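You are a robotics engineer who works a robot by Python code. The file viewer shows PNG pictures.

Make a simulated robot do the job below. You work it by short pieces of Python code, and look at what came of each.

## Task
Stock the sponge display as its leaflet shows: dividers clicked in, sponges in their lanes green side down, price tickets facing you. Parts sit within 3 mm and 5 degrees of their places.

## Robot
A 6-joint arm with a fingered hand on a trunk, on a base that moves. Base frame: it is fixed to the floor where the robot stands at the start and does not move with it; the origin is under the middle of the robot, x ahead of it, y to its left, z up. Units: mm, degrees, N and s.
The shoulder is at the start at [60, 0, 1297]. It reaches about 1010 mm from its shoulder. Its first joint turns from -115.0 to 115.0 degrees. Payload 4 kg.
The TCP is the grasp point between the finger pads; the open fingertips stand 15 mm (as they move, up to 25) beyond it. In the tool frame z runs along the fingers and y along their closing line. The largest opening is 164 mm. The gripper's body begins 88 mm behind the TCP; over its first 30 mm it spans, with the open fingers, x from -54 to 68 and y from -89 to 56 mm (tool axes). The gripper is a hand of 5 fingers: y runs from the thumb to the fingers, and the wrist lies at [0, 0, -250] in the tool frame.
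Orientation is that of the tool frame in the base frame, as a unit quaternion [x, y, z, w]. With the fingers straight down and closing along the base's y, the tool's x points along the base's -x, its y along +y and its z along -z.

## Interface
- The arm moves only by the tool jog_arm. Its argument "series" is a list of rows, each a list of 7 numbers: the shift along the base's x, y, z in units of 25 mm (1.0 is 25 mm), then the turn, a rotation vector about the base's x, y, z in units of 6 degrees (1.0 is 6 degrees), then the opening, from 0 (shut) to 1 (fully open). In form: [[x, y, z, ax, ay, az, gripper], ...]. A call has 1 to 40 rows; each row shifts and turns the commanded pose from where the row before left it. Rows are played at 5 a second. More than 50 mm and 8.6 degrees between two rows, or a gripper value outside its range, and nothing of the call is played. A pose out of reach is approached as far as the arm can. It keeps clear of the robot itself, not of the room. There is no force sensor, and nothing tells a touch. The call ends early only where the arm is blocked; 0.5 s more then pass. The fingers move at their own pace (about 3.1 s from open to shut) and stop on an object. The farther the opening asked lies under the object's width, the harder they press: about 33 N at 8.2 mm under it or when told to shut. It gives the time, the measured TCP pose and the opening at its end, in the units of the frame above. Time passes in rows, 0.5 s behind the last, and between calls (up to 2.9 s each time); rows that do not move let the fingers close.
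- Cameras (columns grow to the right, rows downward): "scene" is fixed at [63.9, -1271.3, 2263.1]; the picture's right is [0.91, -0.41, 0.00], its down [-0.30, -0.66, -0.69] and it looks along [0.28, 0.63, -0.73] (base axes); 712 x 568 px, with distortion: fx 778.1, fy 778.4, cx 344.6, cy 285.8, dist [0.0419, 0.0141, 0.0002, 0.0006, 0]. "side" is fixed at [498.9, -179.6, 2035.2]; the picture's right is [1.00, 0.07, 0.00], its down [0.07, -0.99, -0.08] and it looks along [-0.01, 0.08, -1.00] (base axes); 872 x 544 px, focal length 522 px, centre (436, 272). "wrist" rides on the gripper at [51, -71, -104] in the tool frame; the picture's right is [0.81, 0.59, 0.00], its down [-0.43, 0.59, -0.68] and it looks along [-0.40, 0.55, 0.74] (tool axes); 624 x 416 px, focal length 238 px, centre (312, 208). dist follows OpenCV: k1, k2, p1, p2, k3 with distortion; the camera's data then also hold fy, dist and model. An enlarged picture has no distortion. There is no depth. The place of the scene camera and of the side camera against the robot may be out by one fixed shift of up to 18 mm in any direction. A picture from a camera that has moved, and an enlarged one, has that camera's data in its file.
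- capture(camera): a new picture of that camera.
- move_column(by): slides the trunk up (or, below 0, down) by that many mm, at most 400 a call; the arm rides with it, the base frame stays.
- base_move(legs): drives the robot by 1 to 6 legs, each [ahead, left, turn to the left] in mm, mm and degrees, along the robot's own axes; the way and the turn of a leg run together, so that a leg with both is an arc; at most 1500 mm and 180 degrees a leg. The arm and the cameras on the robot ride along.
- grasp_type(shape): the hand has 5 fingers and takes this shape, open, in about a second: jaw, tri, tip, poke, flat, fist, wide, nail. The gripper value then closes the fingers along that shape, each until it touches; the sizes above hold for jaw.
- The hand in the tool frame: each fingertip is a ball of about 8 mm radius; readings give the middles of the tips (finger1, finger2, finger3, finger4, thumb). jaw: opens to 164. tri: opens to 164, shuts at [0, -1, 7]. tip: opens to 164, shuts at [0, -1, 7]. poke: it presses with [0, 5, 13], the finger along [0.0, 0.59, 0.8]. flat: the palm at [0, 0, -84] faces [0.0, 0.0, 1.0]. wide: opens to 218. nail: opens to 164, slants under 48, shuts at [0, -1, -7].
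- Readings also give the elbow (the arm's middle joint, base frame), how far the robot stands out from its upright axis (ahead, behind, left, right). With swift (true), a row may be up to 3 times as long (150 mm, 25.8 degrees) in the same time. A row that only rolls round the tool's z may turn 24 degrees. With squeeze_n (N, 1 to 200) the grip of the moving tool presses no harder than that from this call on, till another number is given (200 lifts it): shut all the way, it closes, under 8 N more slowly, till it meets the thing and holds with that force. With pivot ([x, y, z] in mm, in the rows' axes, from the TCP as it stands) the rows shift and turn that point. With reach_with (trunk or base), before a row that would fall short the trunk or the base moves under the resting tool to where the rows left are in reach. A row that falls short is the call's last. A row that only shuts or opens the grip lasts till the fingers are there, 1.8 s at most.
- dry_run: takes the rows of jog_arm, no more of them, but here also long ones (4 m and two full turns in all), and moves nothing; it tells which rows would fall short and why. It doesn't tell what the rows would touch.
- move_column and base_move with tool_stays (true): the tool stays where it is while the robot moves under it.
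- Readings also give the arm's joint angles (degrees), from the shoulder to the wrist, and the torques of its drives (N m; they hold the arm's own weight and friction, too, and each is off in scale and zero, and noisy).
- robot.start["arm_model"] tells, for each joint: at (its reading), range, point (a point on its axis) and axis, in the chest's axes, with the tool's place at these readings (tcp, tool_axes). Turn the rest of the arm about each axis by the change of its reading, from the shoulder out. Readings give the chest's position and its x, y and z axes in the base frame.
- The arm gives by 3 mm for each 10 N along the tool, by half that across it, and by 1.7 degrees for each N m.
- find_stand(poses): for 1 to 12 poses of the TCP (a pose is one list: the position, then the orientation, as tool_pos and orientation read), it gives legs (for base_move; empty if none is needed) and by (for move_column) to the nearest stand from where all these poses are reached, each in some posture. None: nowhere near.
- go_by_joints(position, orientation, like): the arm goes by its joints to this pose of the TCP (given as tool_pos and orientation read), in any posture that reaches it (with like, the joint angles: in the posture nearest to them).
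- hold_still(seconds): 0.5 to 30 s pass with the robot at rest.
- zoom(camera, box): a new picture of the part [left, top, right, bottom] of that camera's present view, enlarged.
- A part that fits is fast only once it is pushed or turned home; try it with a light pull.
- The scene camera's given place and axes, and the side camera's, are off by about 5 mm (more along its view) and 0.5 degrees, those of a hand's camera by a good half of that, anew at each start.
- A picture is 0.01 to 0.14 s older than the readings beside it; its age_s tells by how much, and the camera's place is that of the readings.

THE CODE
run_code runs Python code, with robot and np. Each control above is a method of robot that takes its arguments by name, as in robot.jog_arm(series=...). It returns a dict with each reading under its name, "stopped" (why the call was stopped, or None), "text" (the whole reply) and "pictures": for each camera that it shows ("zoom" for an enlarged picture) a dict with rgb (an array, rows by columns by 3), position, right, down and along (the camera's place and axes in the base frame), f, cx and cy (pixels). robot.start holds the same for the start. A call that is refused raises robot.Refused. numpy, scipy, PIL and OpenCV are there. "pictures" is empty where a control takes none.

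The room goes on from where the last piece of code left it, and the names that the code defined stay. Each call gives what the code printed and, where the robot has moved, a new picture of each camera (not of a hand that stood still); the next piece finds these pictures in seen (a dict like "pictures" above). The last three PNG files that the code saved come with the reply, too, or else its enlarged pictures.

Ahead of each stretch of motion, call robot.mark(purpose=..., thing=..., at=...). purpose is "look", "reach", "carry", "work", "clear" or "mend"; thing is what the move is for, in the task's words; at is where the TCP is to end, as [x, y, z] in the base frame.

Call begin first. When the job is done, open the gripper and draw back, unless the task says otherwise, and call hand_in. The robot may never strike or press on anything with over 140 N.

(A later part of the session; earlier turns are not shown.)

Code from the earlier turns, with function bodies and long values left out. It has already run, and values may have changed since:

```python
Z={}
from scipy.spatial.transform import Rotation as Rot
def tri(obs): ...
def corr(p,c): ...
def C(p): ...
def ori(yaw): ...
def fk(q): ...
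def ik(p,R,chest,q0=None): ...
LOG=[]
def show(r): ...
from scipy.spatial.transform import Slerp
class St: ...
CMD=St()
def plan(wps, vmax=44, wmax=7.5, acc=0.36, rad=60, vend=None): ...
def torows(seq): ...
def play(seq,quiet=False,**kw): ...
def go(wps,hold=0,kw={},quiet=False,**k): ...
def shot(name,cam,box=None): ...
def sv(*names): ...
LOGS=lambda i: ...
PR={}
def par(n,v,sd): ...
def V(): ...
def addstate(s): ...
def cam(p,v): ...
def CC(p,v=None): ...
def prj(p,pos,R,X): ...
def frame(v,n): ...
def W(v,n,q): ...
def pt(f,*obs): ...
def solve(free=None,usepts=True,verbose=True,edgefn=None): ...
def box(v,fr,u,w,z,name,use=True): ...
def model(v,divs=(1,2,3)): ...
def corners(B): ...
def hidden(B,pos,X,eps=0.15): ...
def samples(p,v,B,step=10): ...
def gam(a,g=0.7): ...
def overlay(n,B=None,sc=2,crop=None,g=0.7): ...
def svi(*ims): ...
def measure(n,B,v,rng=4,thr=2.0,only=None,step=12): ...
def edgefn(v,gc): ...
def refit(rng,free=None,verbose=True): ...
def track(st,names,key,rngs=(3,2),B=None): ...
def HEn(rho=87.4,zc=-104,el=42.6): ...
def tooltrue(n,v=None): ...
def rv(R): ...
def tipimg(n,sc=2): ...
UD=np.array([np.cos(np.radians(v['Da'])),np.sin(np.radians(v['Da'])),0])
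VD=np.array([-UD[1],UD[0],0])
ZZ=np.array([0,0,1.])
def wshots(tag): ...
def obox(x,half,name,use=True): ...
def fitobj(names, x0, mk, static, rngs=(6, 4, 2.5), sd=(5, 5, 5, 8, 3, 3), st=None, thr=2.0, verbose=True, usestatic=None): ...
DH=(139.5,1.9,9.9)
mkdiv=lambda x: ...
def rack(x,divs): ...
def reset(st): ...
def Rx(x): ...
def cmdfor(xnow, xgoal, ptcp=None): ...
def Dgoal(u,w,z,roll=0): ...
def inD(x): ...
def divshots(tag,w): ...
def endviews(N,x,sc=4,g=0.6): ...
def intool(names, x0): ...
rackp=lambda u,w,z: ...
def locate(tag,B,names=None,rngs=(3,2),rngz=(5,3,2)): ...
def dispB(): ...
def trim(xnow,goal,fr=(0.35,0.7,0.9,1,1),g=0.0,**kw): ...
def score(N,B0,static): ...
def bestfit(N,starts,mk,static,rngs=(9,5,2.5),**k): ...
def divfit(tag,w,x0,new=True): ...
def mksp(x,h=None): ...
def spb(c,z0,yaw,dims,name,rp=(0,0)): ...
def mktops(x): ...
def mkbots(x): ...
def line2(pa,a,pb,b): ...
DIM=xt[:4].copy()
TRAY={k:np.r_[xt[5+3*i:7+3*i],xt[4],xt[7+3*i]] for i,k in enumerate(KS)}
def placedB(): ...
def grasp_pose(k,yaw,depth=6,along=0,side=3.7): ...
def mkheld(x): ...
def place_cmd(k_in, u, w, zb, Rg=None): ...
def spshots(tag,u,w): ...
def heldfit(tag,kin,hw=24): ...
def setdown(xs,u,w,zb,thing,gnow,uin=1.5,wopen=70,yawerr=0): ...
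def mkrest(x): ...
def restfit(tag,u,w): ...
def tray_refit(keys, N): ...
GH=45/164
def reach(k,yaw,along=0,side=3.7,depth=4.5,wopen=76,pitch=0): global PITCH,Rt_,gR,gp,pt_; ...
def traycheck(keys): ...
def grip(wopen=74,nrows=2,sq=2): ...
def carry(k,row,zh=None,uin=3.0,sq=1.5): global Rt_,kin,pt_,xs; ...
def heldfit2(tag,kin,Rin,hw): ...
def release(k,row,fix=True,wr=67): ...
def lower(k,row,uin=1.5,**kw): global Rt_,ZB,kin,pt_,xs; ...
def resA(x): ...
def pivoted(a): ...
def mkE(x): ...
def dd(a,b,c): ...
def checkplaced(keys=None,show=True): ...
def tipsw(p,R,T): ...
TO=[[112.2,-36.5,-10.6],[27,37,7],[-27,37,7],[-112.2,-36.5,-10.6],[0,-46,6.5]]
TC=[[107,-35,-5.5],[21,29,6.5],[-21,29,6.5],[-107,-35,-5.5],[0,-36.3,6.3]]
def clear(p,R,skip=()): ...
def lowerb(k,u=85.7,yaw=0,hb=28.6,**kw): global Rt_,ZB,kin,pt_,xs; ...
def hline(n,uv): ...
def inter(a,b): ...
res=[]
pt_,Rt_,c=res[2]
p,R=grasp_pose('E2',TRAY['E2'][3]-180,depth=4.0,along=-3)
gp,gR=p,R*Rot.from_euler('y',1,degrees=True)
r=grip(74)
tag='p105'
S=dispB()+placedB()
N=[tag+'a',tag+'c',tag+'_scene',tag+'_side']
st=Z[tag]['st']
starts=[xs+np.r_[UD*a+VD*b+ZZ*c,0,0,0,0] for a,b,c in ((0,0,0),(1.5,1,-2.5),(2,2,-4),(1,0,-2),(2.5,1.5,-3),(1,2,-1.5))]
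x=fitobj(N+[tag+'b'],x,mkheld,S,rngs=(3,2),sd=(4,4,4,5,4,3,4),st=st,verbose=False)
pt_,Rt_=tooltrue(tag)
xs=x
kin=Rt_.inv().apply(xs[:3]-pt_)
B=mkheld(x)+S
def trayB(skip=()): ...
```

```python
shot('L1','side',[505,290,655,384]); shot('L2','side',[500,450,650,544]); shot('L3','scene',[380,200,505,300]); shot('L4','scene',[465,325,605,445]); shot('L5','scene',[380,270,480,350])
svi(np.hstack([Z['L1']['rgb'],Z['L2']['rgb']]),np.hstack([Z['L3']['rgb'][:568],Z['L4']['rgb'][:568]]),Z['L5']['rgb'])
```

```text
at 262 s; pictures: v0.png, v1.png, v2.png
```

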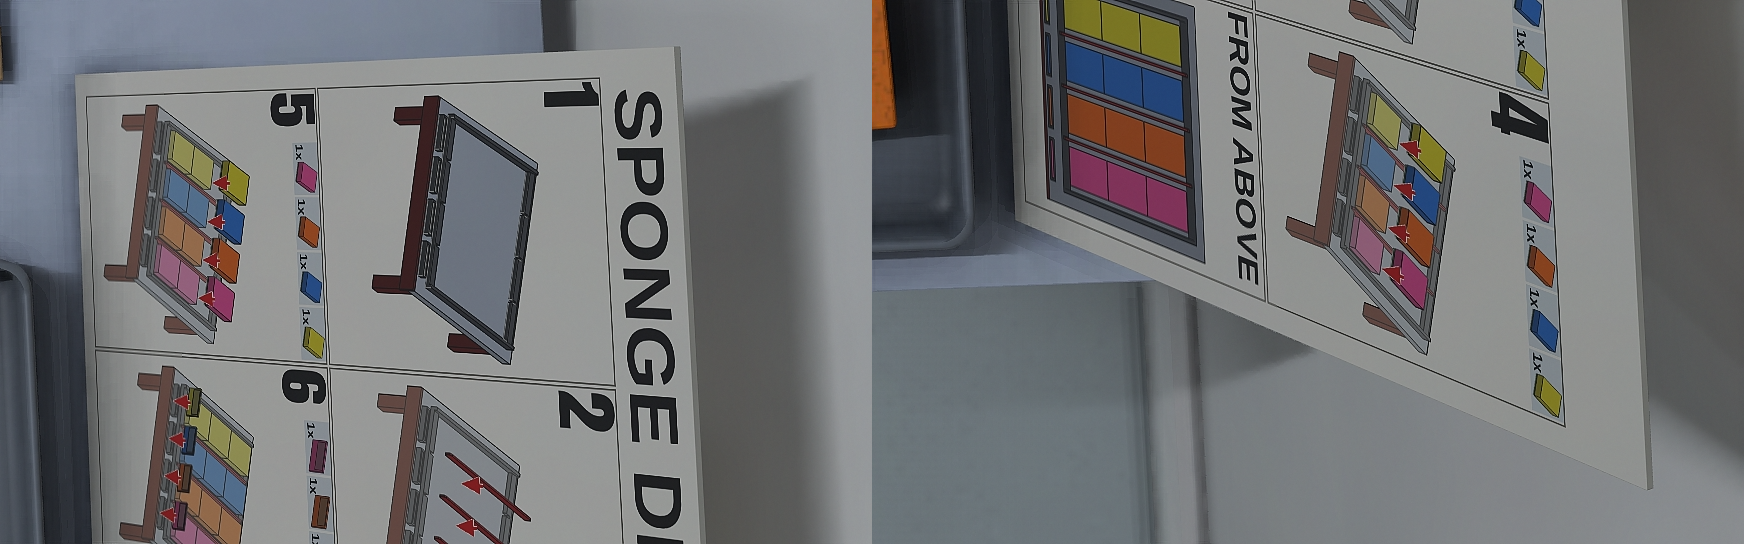

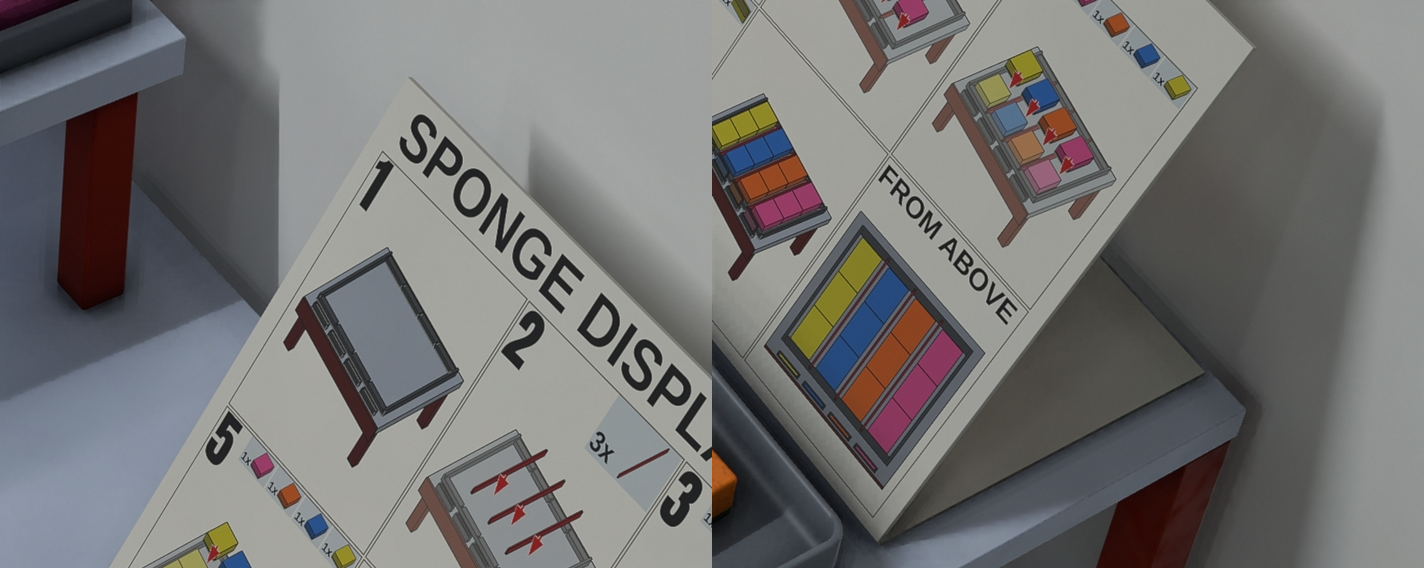

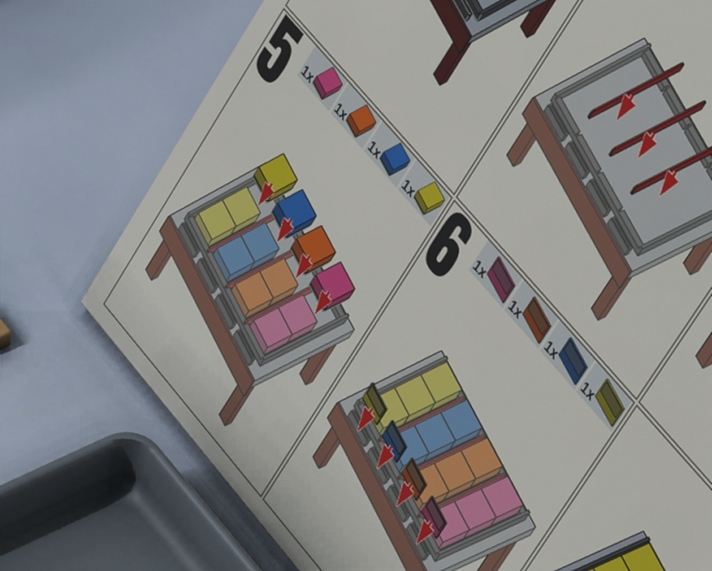

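```python
LP=[tri([(CC('L1'),(76,75)),(CC('L5'),(81,300))]),tri([(CC('L1'),(674,47)),(CC('L3'),(409,78))]),tri([(CC('L2'),(144,220)),(CC('L4'),(167,541))]),tri([(CC('L2'),(775,489)),(CC('L4'),(540,47))])]
for x in LP: print(x)
P=np.array([x[0] for x in LP]); c0=P.mean(0); nL=np.linalg.svd(P-c0)[2][2]; nL*=-np.sign(nL[0]); print(nL,(P-c0)@nL)
for al,pi,dy in ((-3,1,0),(-3,0,0),(-5,0,0),(-5,-1,0),(-5,0,-3),(-6,-1,-3)):
    p,R=grasp_pose('F2',TRAY['F2'][3]+dy,depth=4.0,along=al); R=R*Rot.from_euler('y',pi,degrees=True)
    print(al,pi,dy,[((tipsw(p,R,T)[3]-c0)@nL-8).round(1) for T in (TO,TC)],tipsw(p,R,TC)[3])
```

```text
(array([ 686.9 , -148.24,  806.63]), [0.2, 0.2])
(array([ 836.74, -133.84, 1065.05]), [0.4, 0.4])
(array([ 728.43, -566.41,  805.9 ]), [0.5, 0.5])
(array([ 877.11, -551.37, 1065.97]), [0.2, 0.2])
[-0.86 -0.08  0.5 ] [ 0.44 -0.44 -0.44  0.44]
-3 1 0 [np.float64(-4.2), np.float64(-2.1)] [ 736.57 -518.82  840.57]
-3 0 0 [np.float64(-3.1), np.float64(-1.1)] [ 736.49 -518.83  842.43]
-5 0 0 [np.float64(-1.4), np.float64(0.6)] [ 734.51 -519.15  842.43]
-5 -1 0 [np.float64(-0.2), np.float64(1.7)] [ 734.4  -519.17  844.3 ]
-5 0 -3 [np.float64(-0.1), np.float64(1.9)] [ 733.61 -524.66  842.43]
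-6 -1 -3 [np.float64(1.9), np.float64(3.8)] [ 732.5  -524.78  844.3 ]
at 262 s; pictures: none, as the robot has not moved
```

```python
ZB=8.0
release('E2',2)
tag=reach('F2',TRAY['F2'][3]-4,along=-5,depth=4.0,pitch=-2,wopen=78)
N=checkplaced(['C','F','E2','C2']); clear(gp,gR); print([((tipsw(gp,gR,T)[3]-c0)@nL-8).round(1) for T in (TO,TC)],TRAY)
```

```text
meas-cmd [-4.98 -1.52 -0.74] [ 0.25  0.1  -0.08] rows 4 open 67.1
  meas-cmd [-0.8   0.85 -0.93] [ 0.37 -0.05 -0.05] rows 21 open 78.8
cam corr [ 0.97 -1.34 -1.09 -0.07  0.06  0.08] n 247 med 0.58 true-cmd [-0.07  0.89 -1.59] [ 0.04 -0.05 -0.  ]
[[109.4, -35.1, -7.3], [28.0, 38.5, 6.7], [-27.6, 38.6, 5.8], [-112.3, -36.1, -9.8], [-0.3, -47.1, 5.9]] [42.0, 69.9, 0.0, 49.4, 2.0, 59.3, -138.3]
sponge vs model [ 0.02 -0.04  0.08 -0.12]
C blue in D [-86.93  38.5   -0.18] score 207
F blue in D [-2.04 38.57 -0.44] score 339
E2 blue in D [84.81 38.66  0.44] score 222
C2 yellow in D [ 85.26 116.44   0.1 ] score 187
open [('F2', 2, 2.1)] [[515.0, -548.0, 844.0], [738.0, -528.0, 852.0]]
shut [('F2', 2, -5.5)] [[520.0, -546.0, 839.0], [733.0, -527.0, 846.0]]
[np.float64(2.8), np.float64(4.5)] {'F2': array([ 628.84, -504.63,  806.52,    9.09])}
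at 269 s; pictures: scene, wrist, side, v0.png
```

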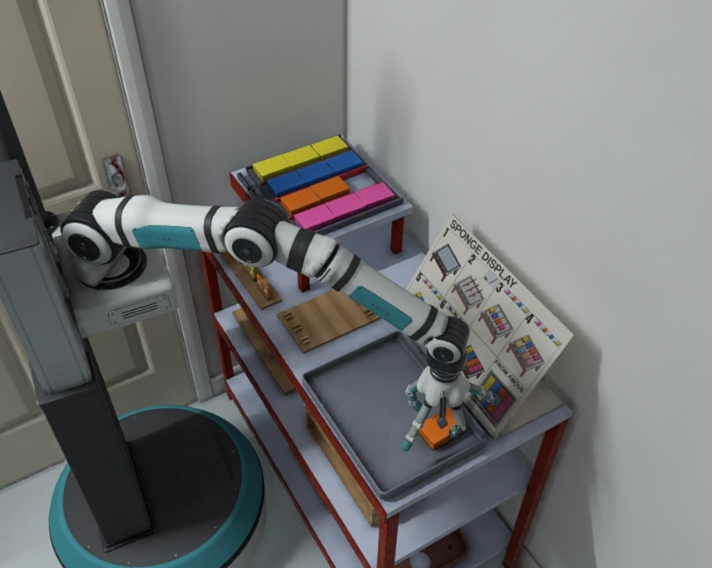

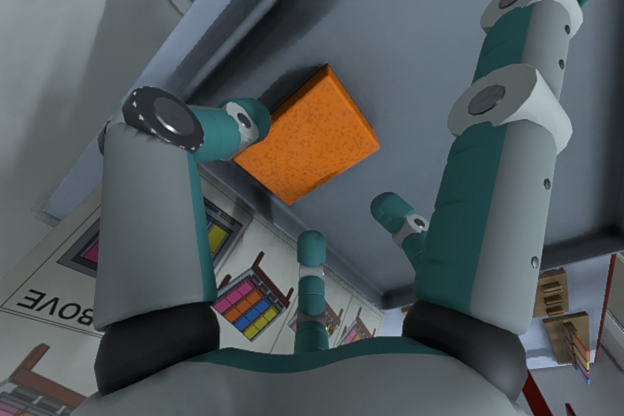

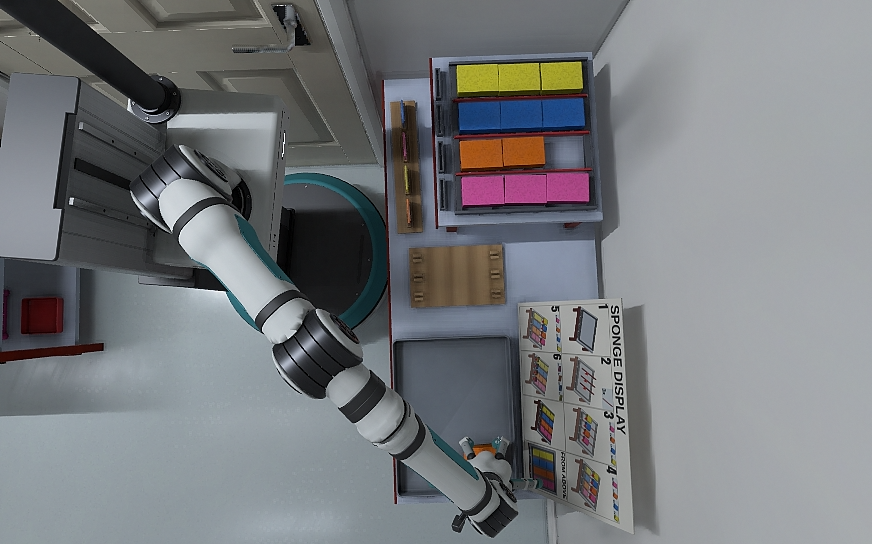

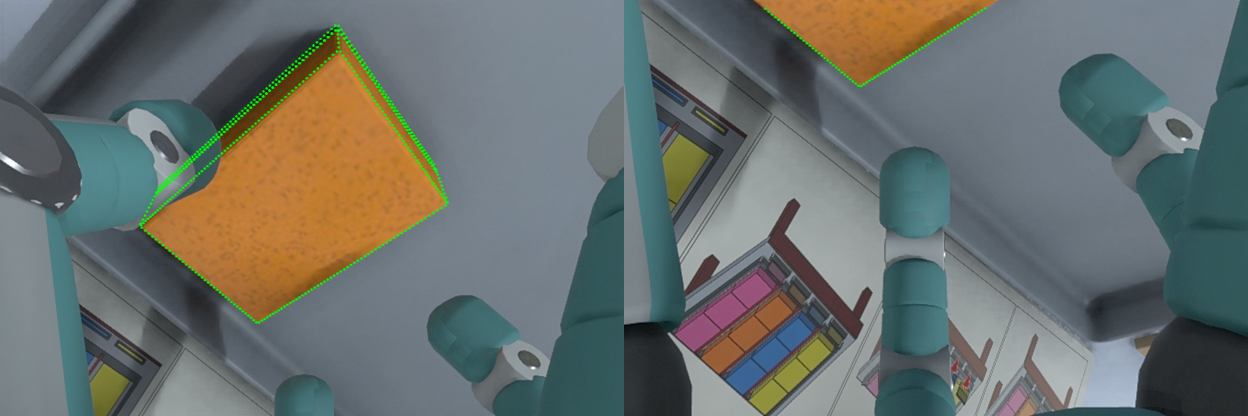

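```python
r=grip(77,nrows=3)
PITCH=-0.6
if r['opening']<62: carry('F2',2)
```

```text
meas-cmd [-3.1   0.32 -0.51] [ 0.37 -0.05  0.07] rows 8 open 60.3
271.4 [[104.8, -34.1, -4.3], [22.0, 28.9, 6.9], [-22.7, 30.6, 6.9], [-107.0, -34.3, -5.1], [0.3, -37.7, 6.5]]
  meas-cmd [-4.9  -0.88 -2.65] [ 0.32 -0.07 -0.29] rows 22 open 58.9
[-15.9, 47.5, 0.0, 67.8, 0.2, 63.9, -80.4]
cam corr [ 0.97 -1.59 -0.95  0.08 -0.04  0.08] n 750 med 0.42 true-cmd [-5.34  0.13 -2.33] [ 0.38 -0.02 -0.13]
scores [247, 245, 245, 243, 208]
fit [733.8  163.27 997.01   0.91   2.32   8.6   25.75] sd [0.04 0.1  0.11 0.16 0.12 0.07 0.07] cam [] {'p110a': 128, 'p110c': 95, 'p110_scene': 84, 'p110_side': 62} med 0.27
in D [ 81.42 -38.58  36.18   0.98   2.37   2.32] hw 25.8 in tool [-3.78 -4.96 30.49] tips [[110.0, -34.9, -7.0], [20.9, 28.7, 6.2], [-21.4, 30.1, 7.1], [-107.1, -34.8, -6.5], [0.1, -36.8, 5.7]]
at 277 s; pictures: scene, wrist, side, v0.png
```

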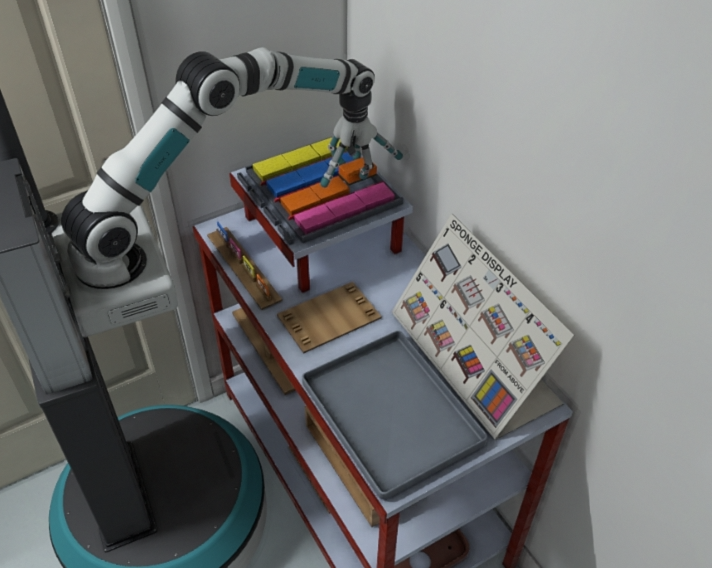

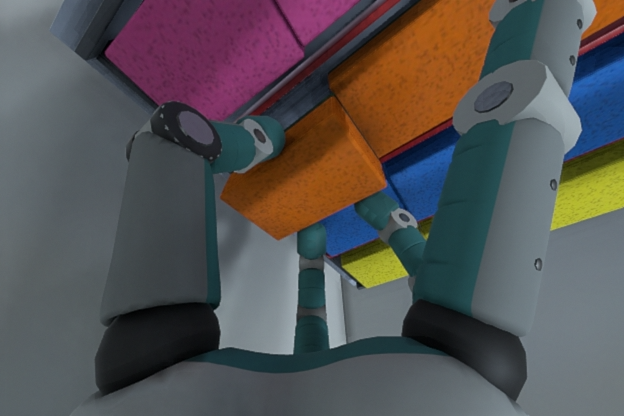

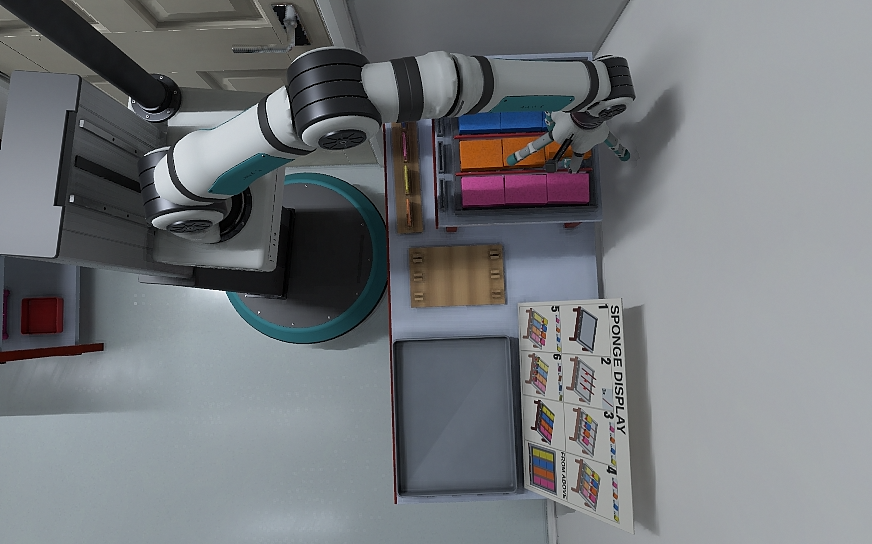

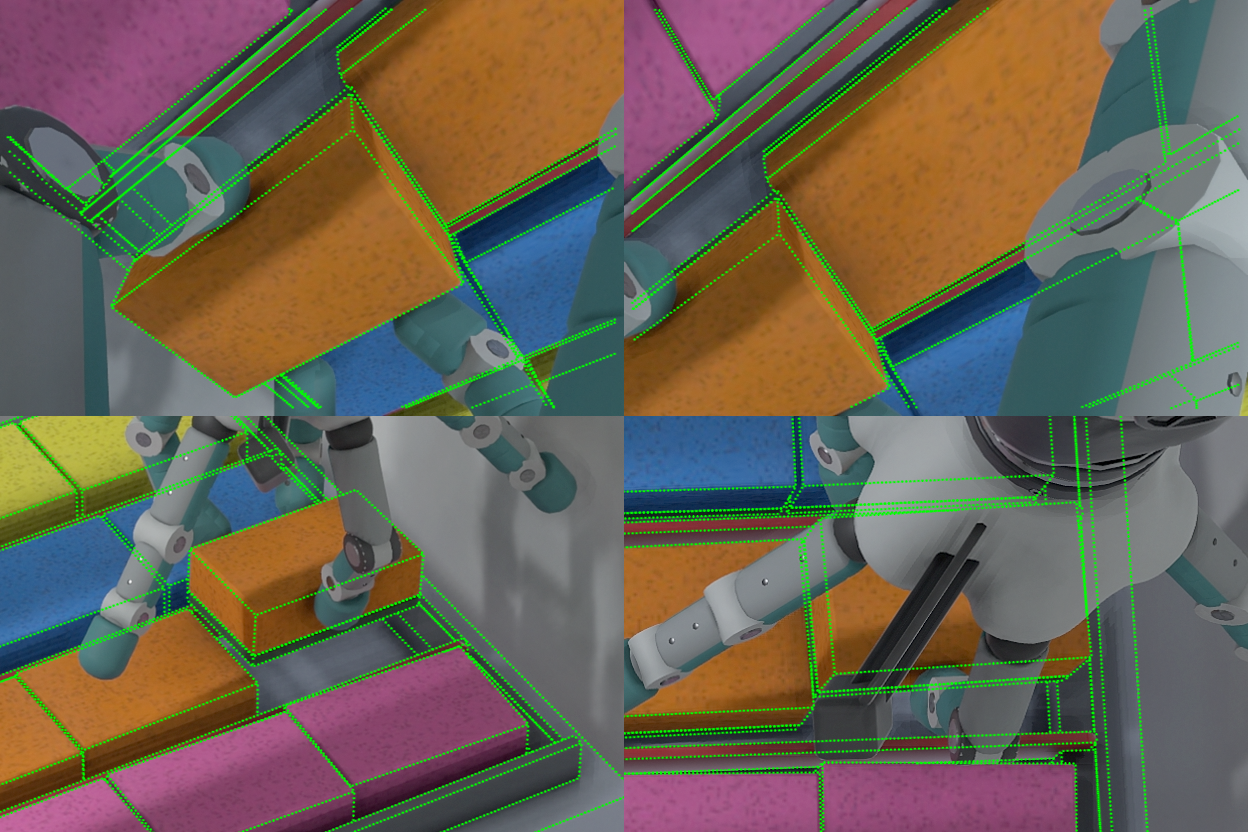

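```python
k='F2'; u=85.7; w=-39; Rin=Rt_.inv()*Rx(xs)
low=min((pt_+Rt_.apply(TC[i]))[2] for i in (1,2,4))-xs[2]; ZB=28.8-low
goal=Dgoal(u,w+0.2,ZB); goal[3]=0.3; goal[4]=2.1; goal[5]+=0.4
pc,Rc=cmdfor(xs[:6],goal); pc=pc+0.85*((pt_-CMD.p)-np.array([-2.5,0,-0.3])); sl=Slerp([0,1],Rot.concatenate([CMD.R,Rc])); p0=CMD.p.copy()
def at(du,z): return pc+UD*du+ZZ*(z-ZB)
seq=[(np.r_[(p0+(pc+UD*3-p0)*0.9)[:2],p0[2]-1],sl(0.9),GH),(at(3,30),Rc,GH),(at(1.2,22),Rc,GH),(at(-0.3,15),Rc,GH),(at(-0.5,ZB+3.5),Rc,GH),(at(-0.1,ZB+0.6),Rc,GH),(pc,Rc,GH)]
r=play(seq,quiet=True)
tag=f'p{len(LOG)}'; spshots(tag,u,w); xs,pt_,Rt_=heldfit2(tag,kin,Rin,xs[6]); kin=Rt_.inv().apply(xs[:3]-pt_); print('want',u,w,ZB)
```

```text
meas-cmd [-3.36 -0.78 -1.08] [0.16 0.13 0.34] rows 7 open 58.5
cam corr [-0.17 -1.19 -1.47  0.22  0.02  0.13] n 977 med 0.66 true-cmd [-2.59  0.16 -1.54] [0.32 0.24 0.3 ]
carried over [ 85.92 -38.75   3.99   0.16   2.33   0.77] 
in D [ 86.37 -38.1    2.99   0.63   1.66   0.64] hw 26.1 in tool [-4.09 -4.48 31.28] score 159 tips [[110.0, -34.9, -7.0], [20.9, 28.7, 6.2], [-21.4, 30.1, 7.1], [-107.1, -34.8, -6.5], [0.0, -36.5, 7.1]]
want 85.7 -39 4.9118191991595275
at 279 s; pictures: scene, wrist, side, v0.png
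```

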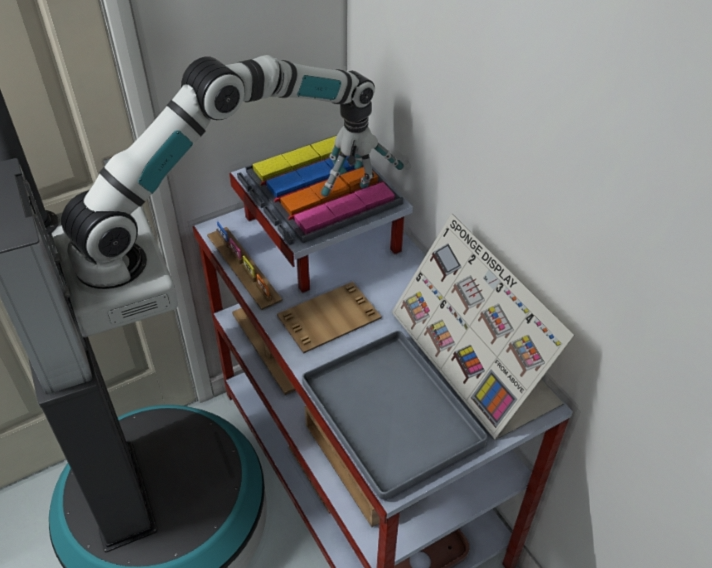

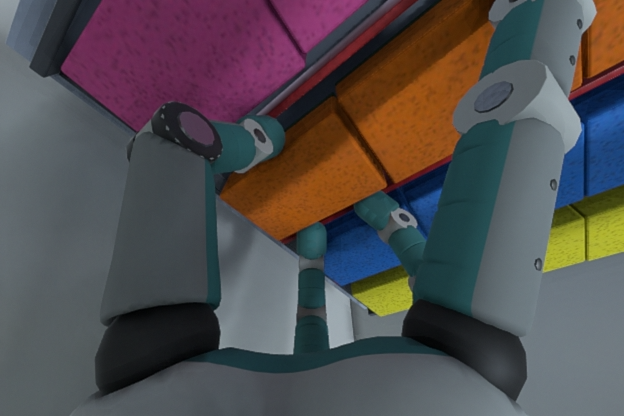

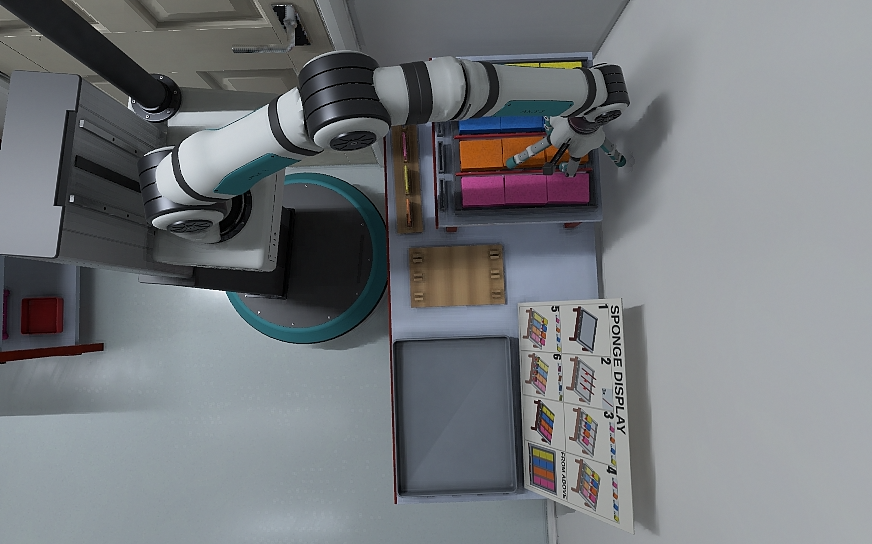

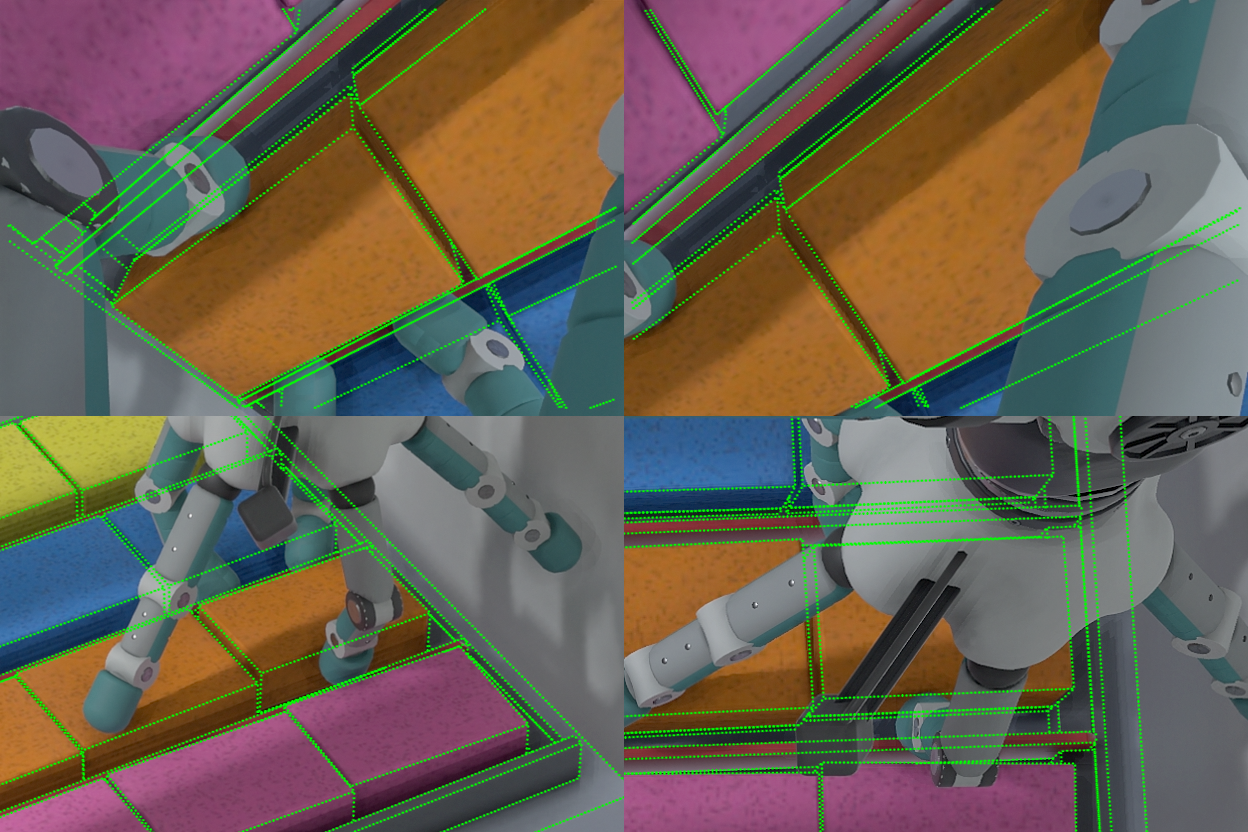

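```python
print({k:round(float(v),2) for k,v in V().items() if not k.startswith('n')})
print([ (k,Z[k]['cam']) for k in Z if Z[k]['st']<0])
shot('T1','scene',[205,212,265,260]); shot('T2','scene',[230,245,290,293]); shot('T3','side',[370,150,506,235])
svi(gam(Z['T1']['rgb'],0.7),gam(Z['T2']['rgb'],0.7),gam(Z['T3']['rgb'],0.7))
```

```text
{'scene0': -2.74, 'scene1': -7.83, 'scene2': -8.03, 'scene3': 0.14, 'scene4': 0.06, 'scene5': 0.28, 'side0': -0.55, 'side1': -7.38, 'side2': -8.85, 'side3': 0.14, 'side4': 0.01, 'side5': 0.23, 'he0': -0.91, 'he1': 1.9, 'he2': 0.8, 'he3': -0.12, 'he4': 0.05, 'he5': -0.05, 'Dx': 648.63, 'Dy': 192.65, 'Dz': 960.74, 'Da': 6.37, 'pu0': -179.72, 'pu1': 160.63, 'pv': 179.8, 'pt': 22.46, 'Lw': 144.88, 'wi': 154.34, 'wo': 159.91, 'hw': 19.26, 'Li': 140.9, 'Lr': 129.31, 'hr': 11.38, 'pitch': 78.06, 'sw': 5.01, 'tu': -169.24, 'ta': 5.63, 'tb': 31.93, 'tia': 2.67, 'tib': 28.89, 'th': 15.78, 'fh': 45.0, 'ft': 5.0, 'Bx': 540.5, 'By': -93.34, 'Bz': 808.27, 'Ba': 6.35, 'bu': 109.87, 'bv': 69.88, 'bt': 7.31, 'dl': 139.61, 'dt': 1.85, 'dh': 19.68, 'dp': 45.02, 'ku': 90.15, 'kl': 9.95, 'kw': 8.98, 'kg': 2.61, 'kh': 7.4, 'Tx': 402.47, 'Ty': 156.6, 'Tz': 808.33, 'Ta': 7.83, 'tbu': 30.06, 'tbv': 159.95, 'd1u': 0.11, 'd1v': 0.26, 'd2u': -0.12, 'd2v': 0.2, 'd3u': -0.03, 'd3v': 0.16}
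[('leaf_s', 'scene'), ('leaf_t', 'side'), ('disp_t', 'side'), ('disp_s', 'scene'), ('div_s', 'scene'), ('div_t', 'side'), ('tick_s', 'scene'), ('sp_s', 'scene'), ('hand_s', 'scene'), ('hand_t', 'side'), ('w0', 'wrist'), ('slotn_s', 'scene'), ('slotf_s', 'scene'), ('slotn_t', 'side'), ('th_s', 'scene'), ('th_t', 'side'), ('w0f', 'wrist')]
at 279 s; pictures: v0.png, v1.png, v2.png
```

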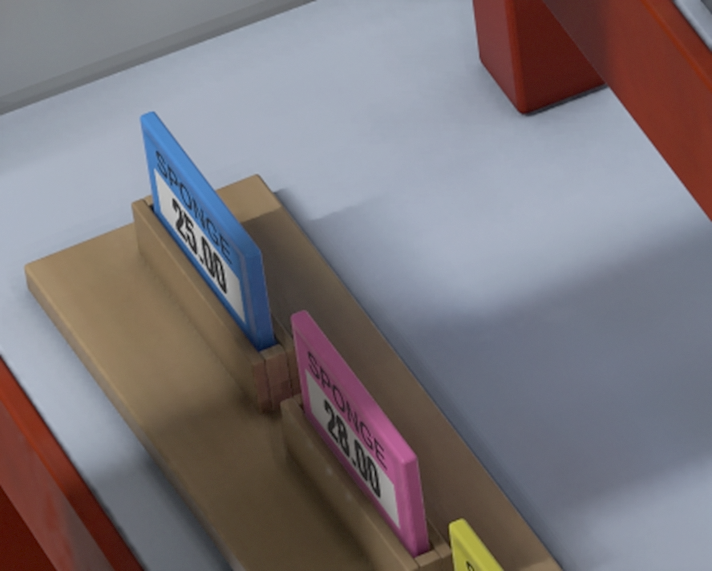

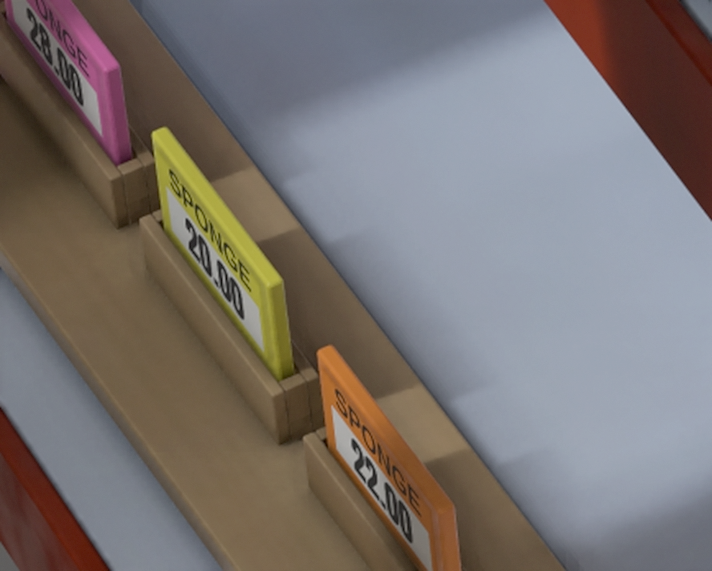

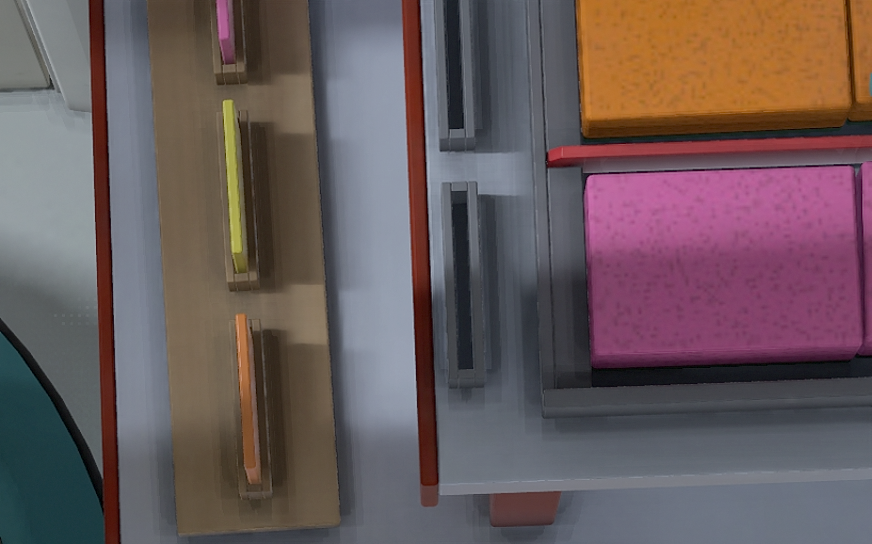

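```python
shot('T4','scene',[240,265,300,313])
svi(gam(Z['th_t']['rgb'],0.7),gam(Z['tick_s']['rgb'],0.7),gam(Z['T4']['rgb'],0.7))
print(DH)
oT,RT=frame(V(),'T')
for nm,a,b in (('yellow far top',(159,131),(228,101)),('yellow near top',(276,285),(238,252)),('orange far top',(326,349),(241,315))):
    X,e=tri([(CC('T2'),a),(CC('T3'),b)]); print(nm,X,(X-oT)@RT,e)
```

```text
(139.5, 1.9, 9.9)
yellow far top [403.85 145.34 851.95] [ -0.17 -11.34  43.62] [0.1, 0.1]
yellow near top [411.63  90.88 851.36] [  0.12 -66.36  43.03] [0.1, 0.1]
orange far top [414.68  67.97 851.93] [  0.03 -89.47  43.59] [0.1, 0.1]
at 279 s; pictures: v0.png, v1.png, v2.png
```

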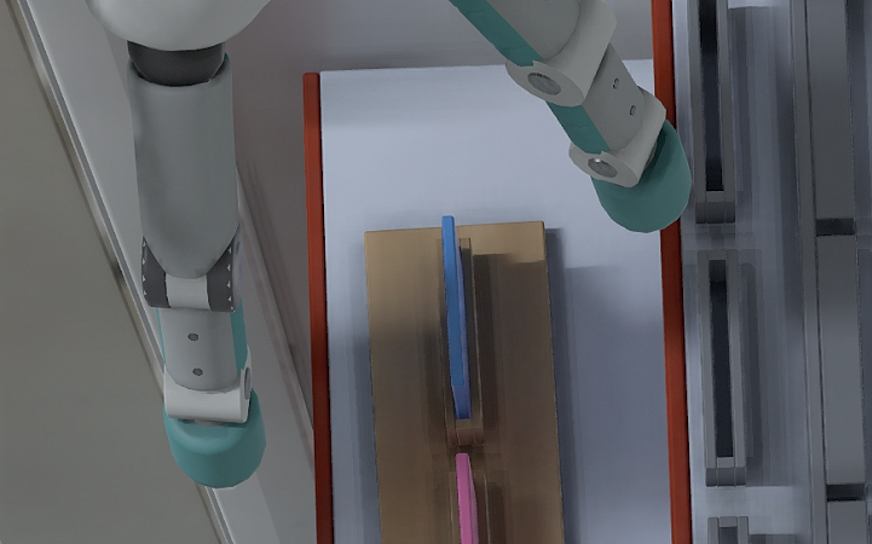

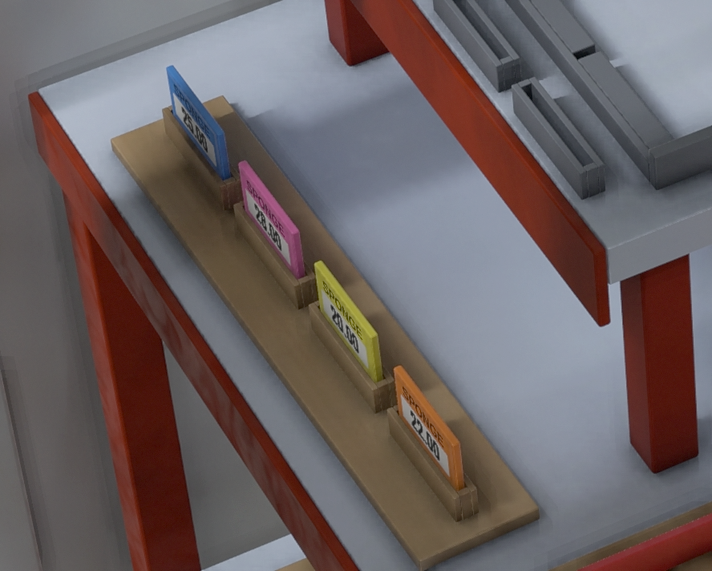

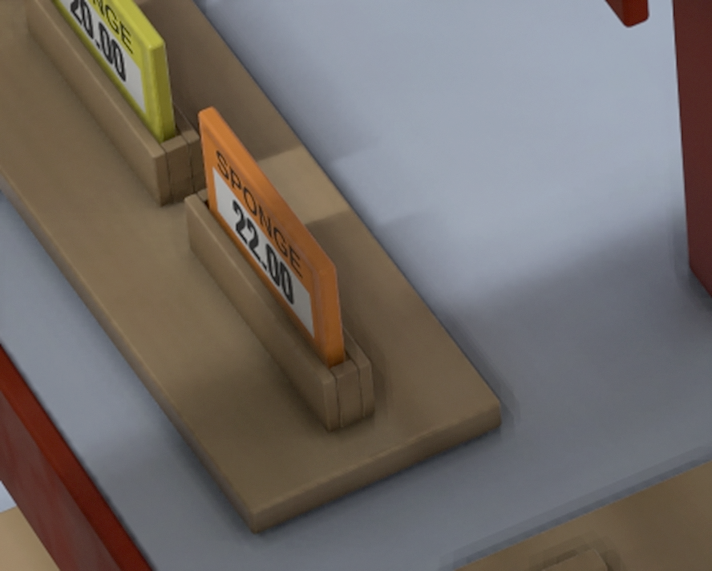

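```python
TV={'blue':117,'pink':39,'yellow':-39,'orange':-117}
def tkb(x,name='tk',d=None):
    d=TD if d is None else d
    o_=obox(x,(1,1,1),name); return [dict(o_,lo=np.array([-d[0],-d[1],0]),hi=np.array([d[0],d[1],d[2]]))]
def rackb(y,hd):
    o_=obox([y[0],y[1],y[2],0,0,y[3]],(1,1,1),'r'); B=[dict(o_,lo=np.array([-30.06,-159.95,-7.3]),hi=np.array([30.06,159.95,0]),name='tboard')]
    for c in TV.values():
        for sg in (-1,1):
            a,b=sorted((sg*hd[3],sg*hd[0])); B.append(dict(o_,lo=np.array([a,c-hd[1],0]),hi=np.array([b,c+hd[1],hd[2]]),name=f'rh{c}{sg}'))
            a,b=sorted((c+sg*(hd[1]-3),c+sg*hd[1])); B.append(dict(o_,lo=np.array([-hd[3],a,0]),hi=np.array([hd[3],b,hd[2]]),name=f're{c}{sg}'))
    return B
def mkall(y):
    o_=np.array(y[:3]); R=Rot.from_euler('z',y[3],degrees=True); B=rackb(y[:4],y[7:11])
    for i,(k,c) in enumerate(TV.items()): B+=tkb(np.r_[o_+R.apply([y[11+2*i],c+y[12+2*i],0]),0,0,y[3]],'tk'+k,y[4:7])
    return B
y0=np.r_[402.47,156.6,808.33,7.83,1.9,27.9,43.6,5.7,32,15.8,2.7,np.zeros(8)]
N=['T1','T2','T3','T4','th_t','tick_s']
y=fitobj(N,y0,mkall,dispB(),rngs=(6,4,3,2),sd=[1,1,.5,.5,.3,1,1,1,1,2,.3]+[.3,.6]*4)
TD=y[4:7]; RACK=y[:4].copy(); HD=y[7:11].copy()
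svi(np.hstack([overlay('T2',mkall(y),sc=1),overlay('T1',mkall(y),sc=1)]),np.hstack([overlay('T3',mkall(y),sc=1),overlay('th_t',mkall(y),sc=1)]))
R=Rot.from_euler('z',y[3],degrees=True)
TK={k:np.r_[y[:3]+R.apply([y[11+2*i],c+y[12+2*i],0]),0,0,y[3]] for i,(k,c) in enumerate(TV.items())}
for k in TK: print(k,TK[k],inD(TK[k]))
```

```text
fit [402.37 156.89 807.03   7.78   1.92  27.79  44.7    5.63  31.98  17.16   2.88  -0.1    0.09   0.04   0.21   0.02  -0.09   0.11  -0.08] sd [0.02 0.06 0.1  0.01 0.01 0.05 0.13 0.03 0.04 0.09 0.03 0.05 0.15 0.04 0.13 0.04 0.12 0.04 0.12] cam [] {'T1': 238, 'T2': 281, 'T3': 260, 'T4': 226, 'th_t': 155, 'tick_s': 202} med 0.31
blue [386.42 272.89 807.03   0.     0.     7.78] [-251.69  108.82 -153.71    0.      0.      1.41]
pink [397.1  195.74 807.03   0.     0.     7.78] [-249.64   30.96 -153.71    0.      0.      1.41]
yellow [407.67 118.16 807.03   0.     0.     7.78] [-247.73  -47.32 -153.71    0.      0.      1.41]
orange [418.32  40.9  807.03   0.     0.     7.78] [-245.71 -125.27 -153.71    0.      0.      1.41]
at 279 s; pictures: v0.png, v1.png
```

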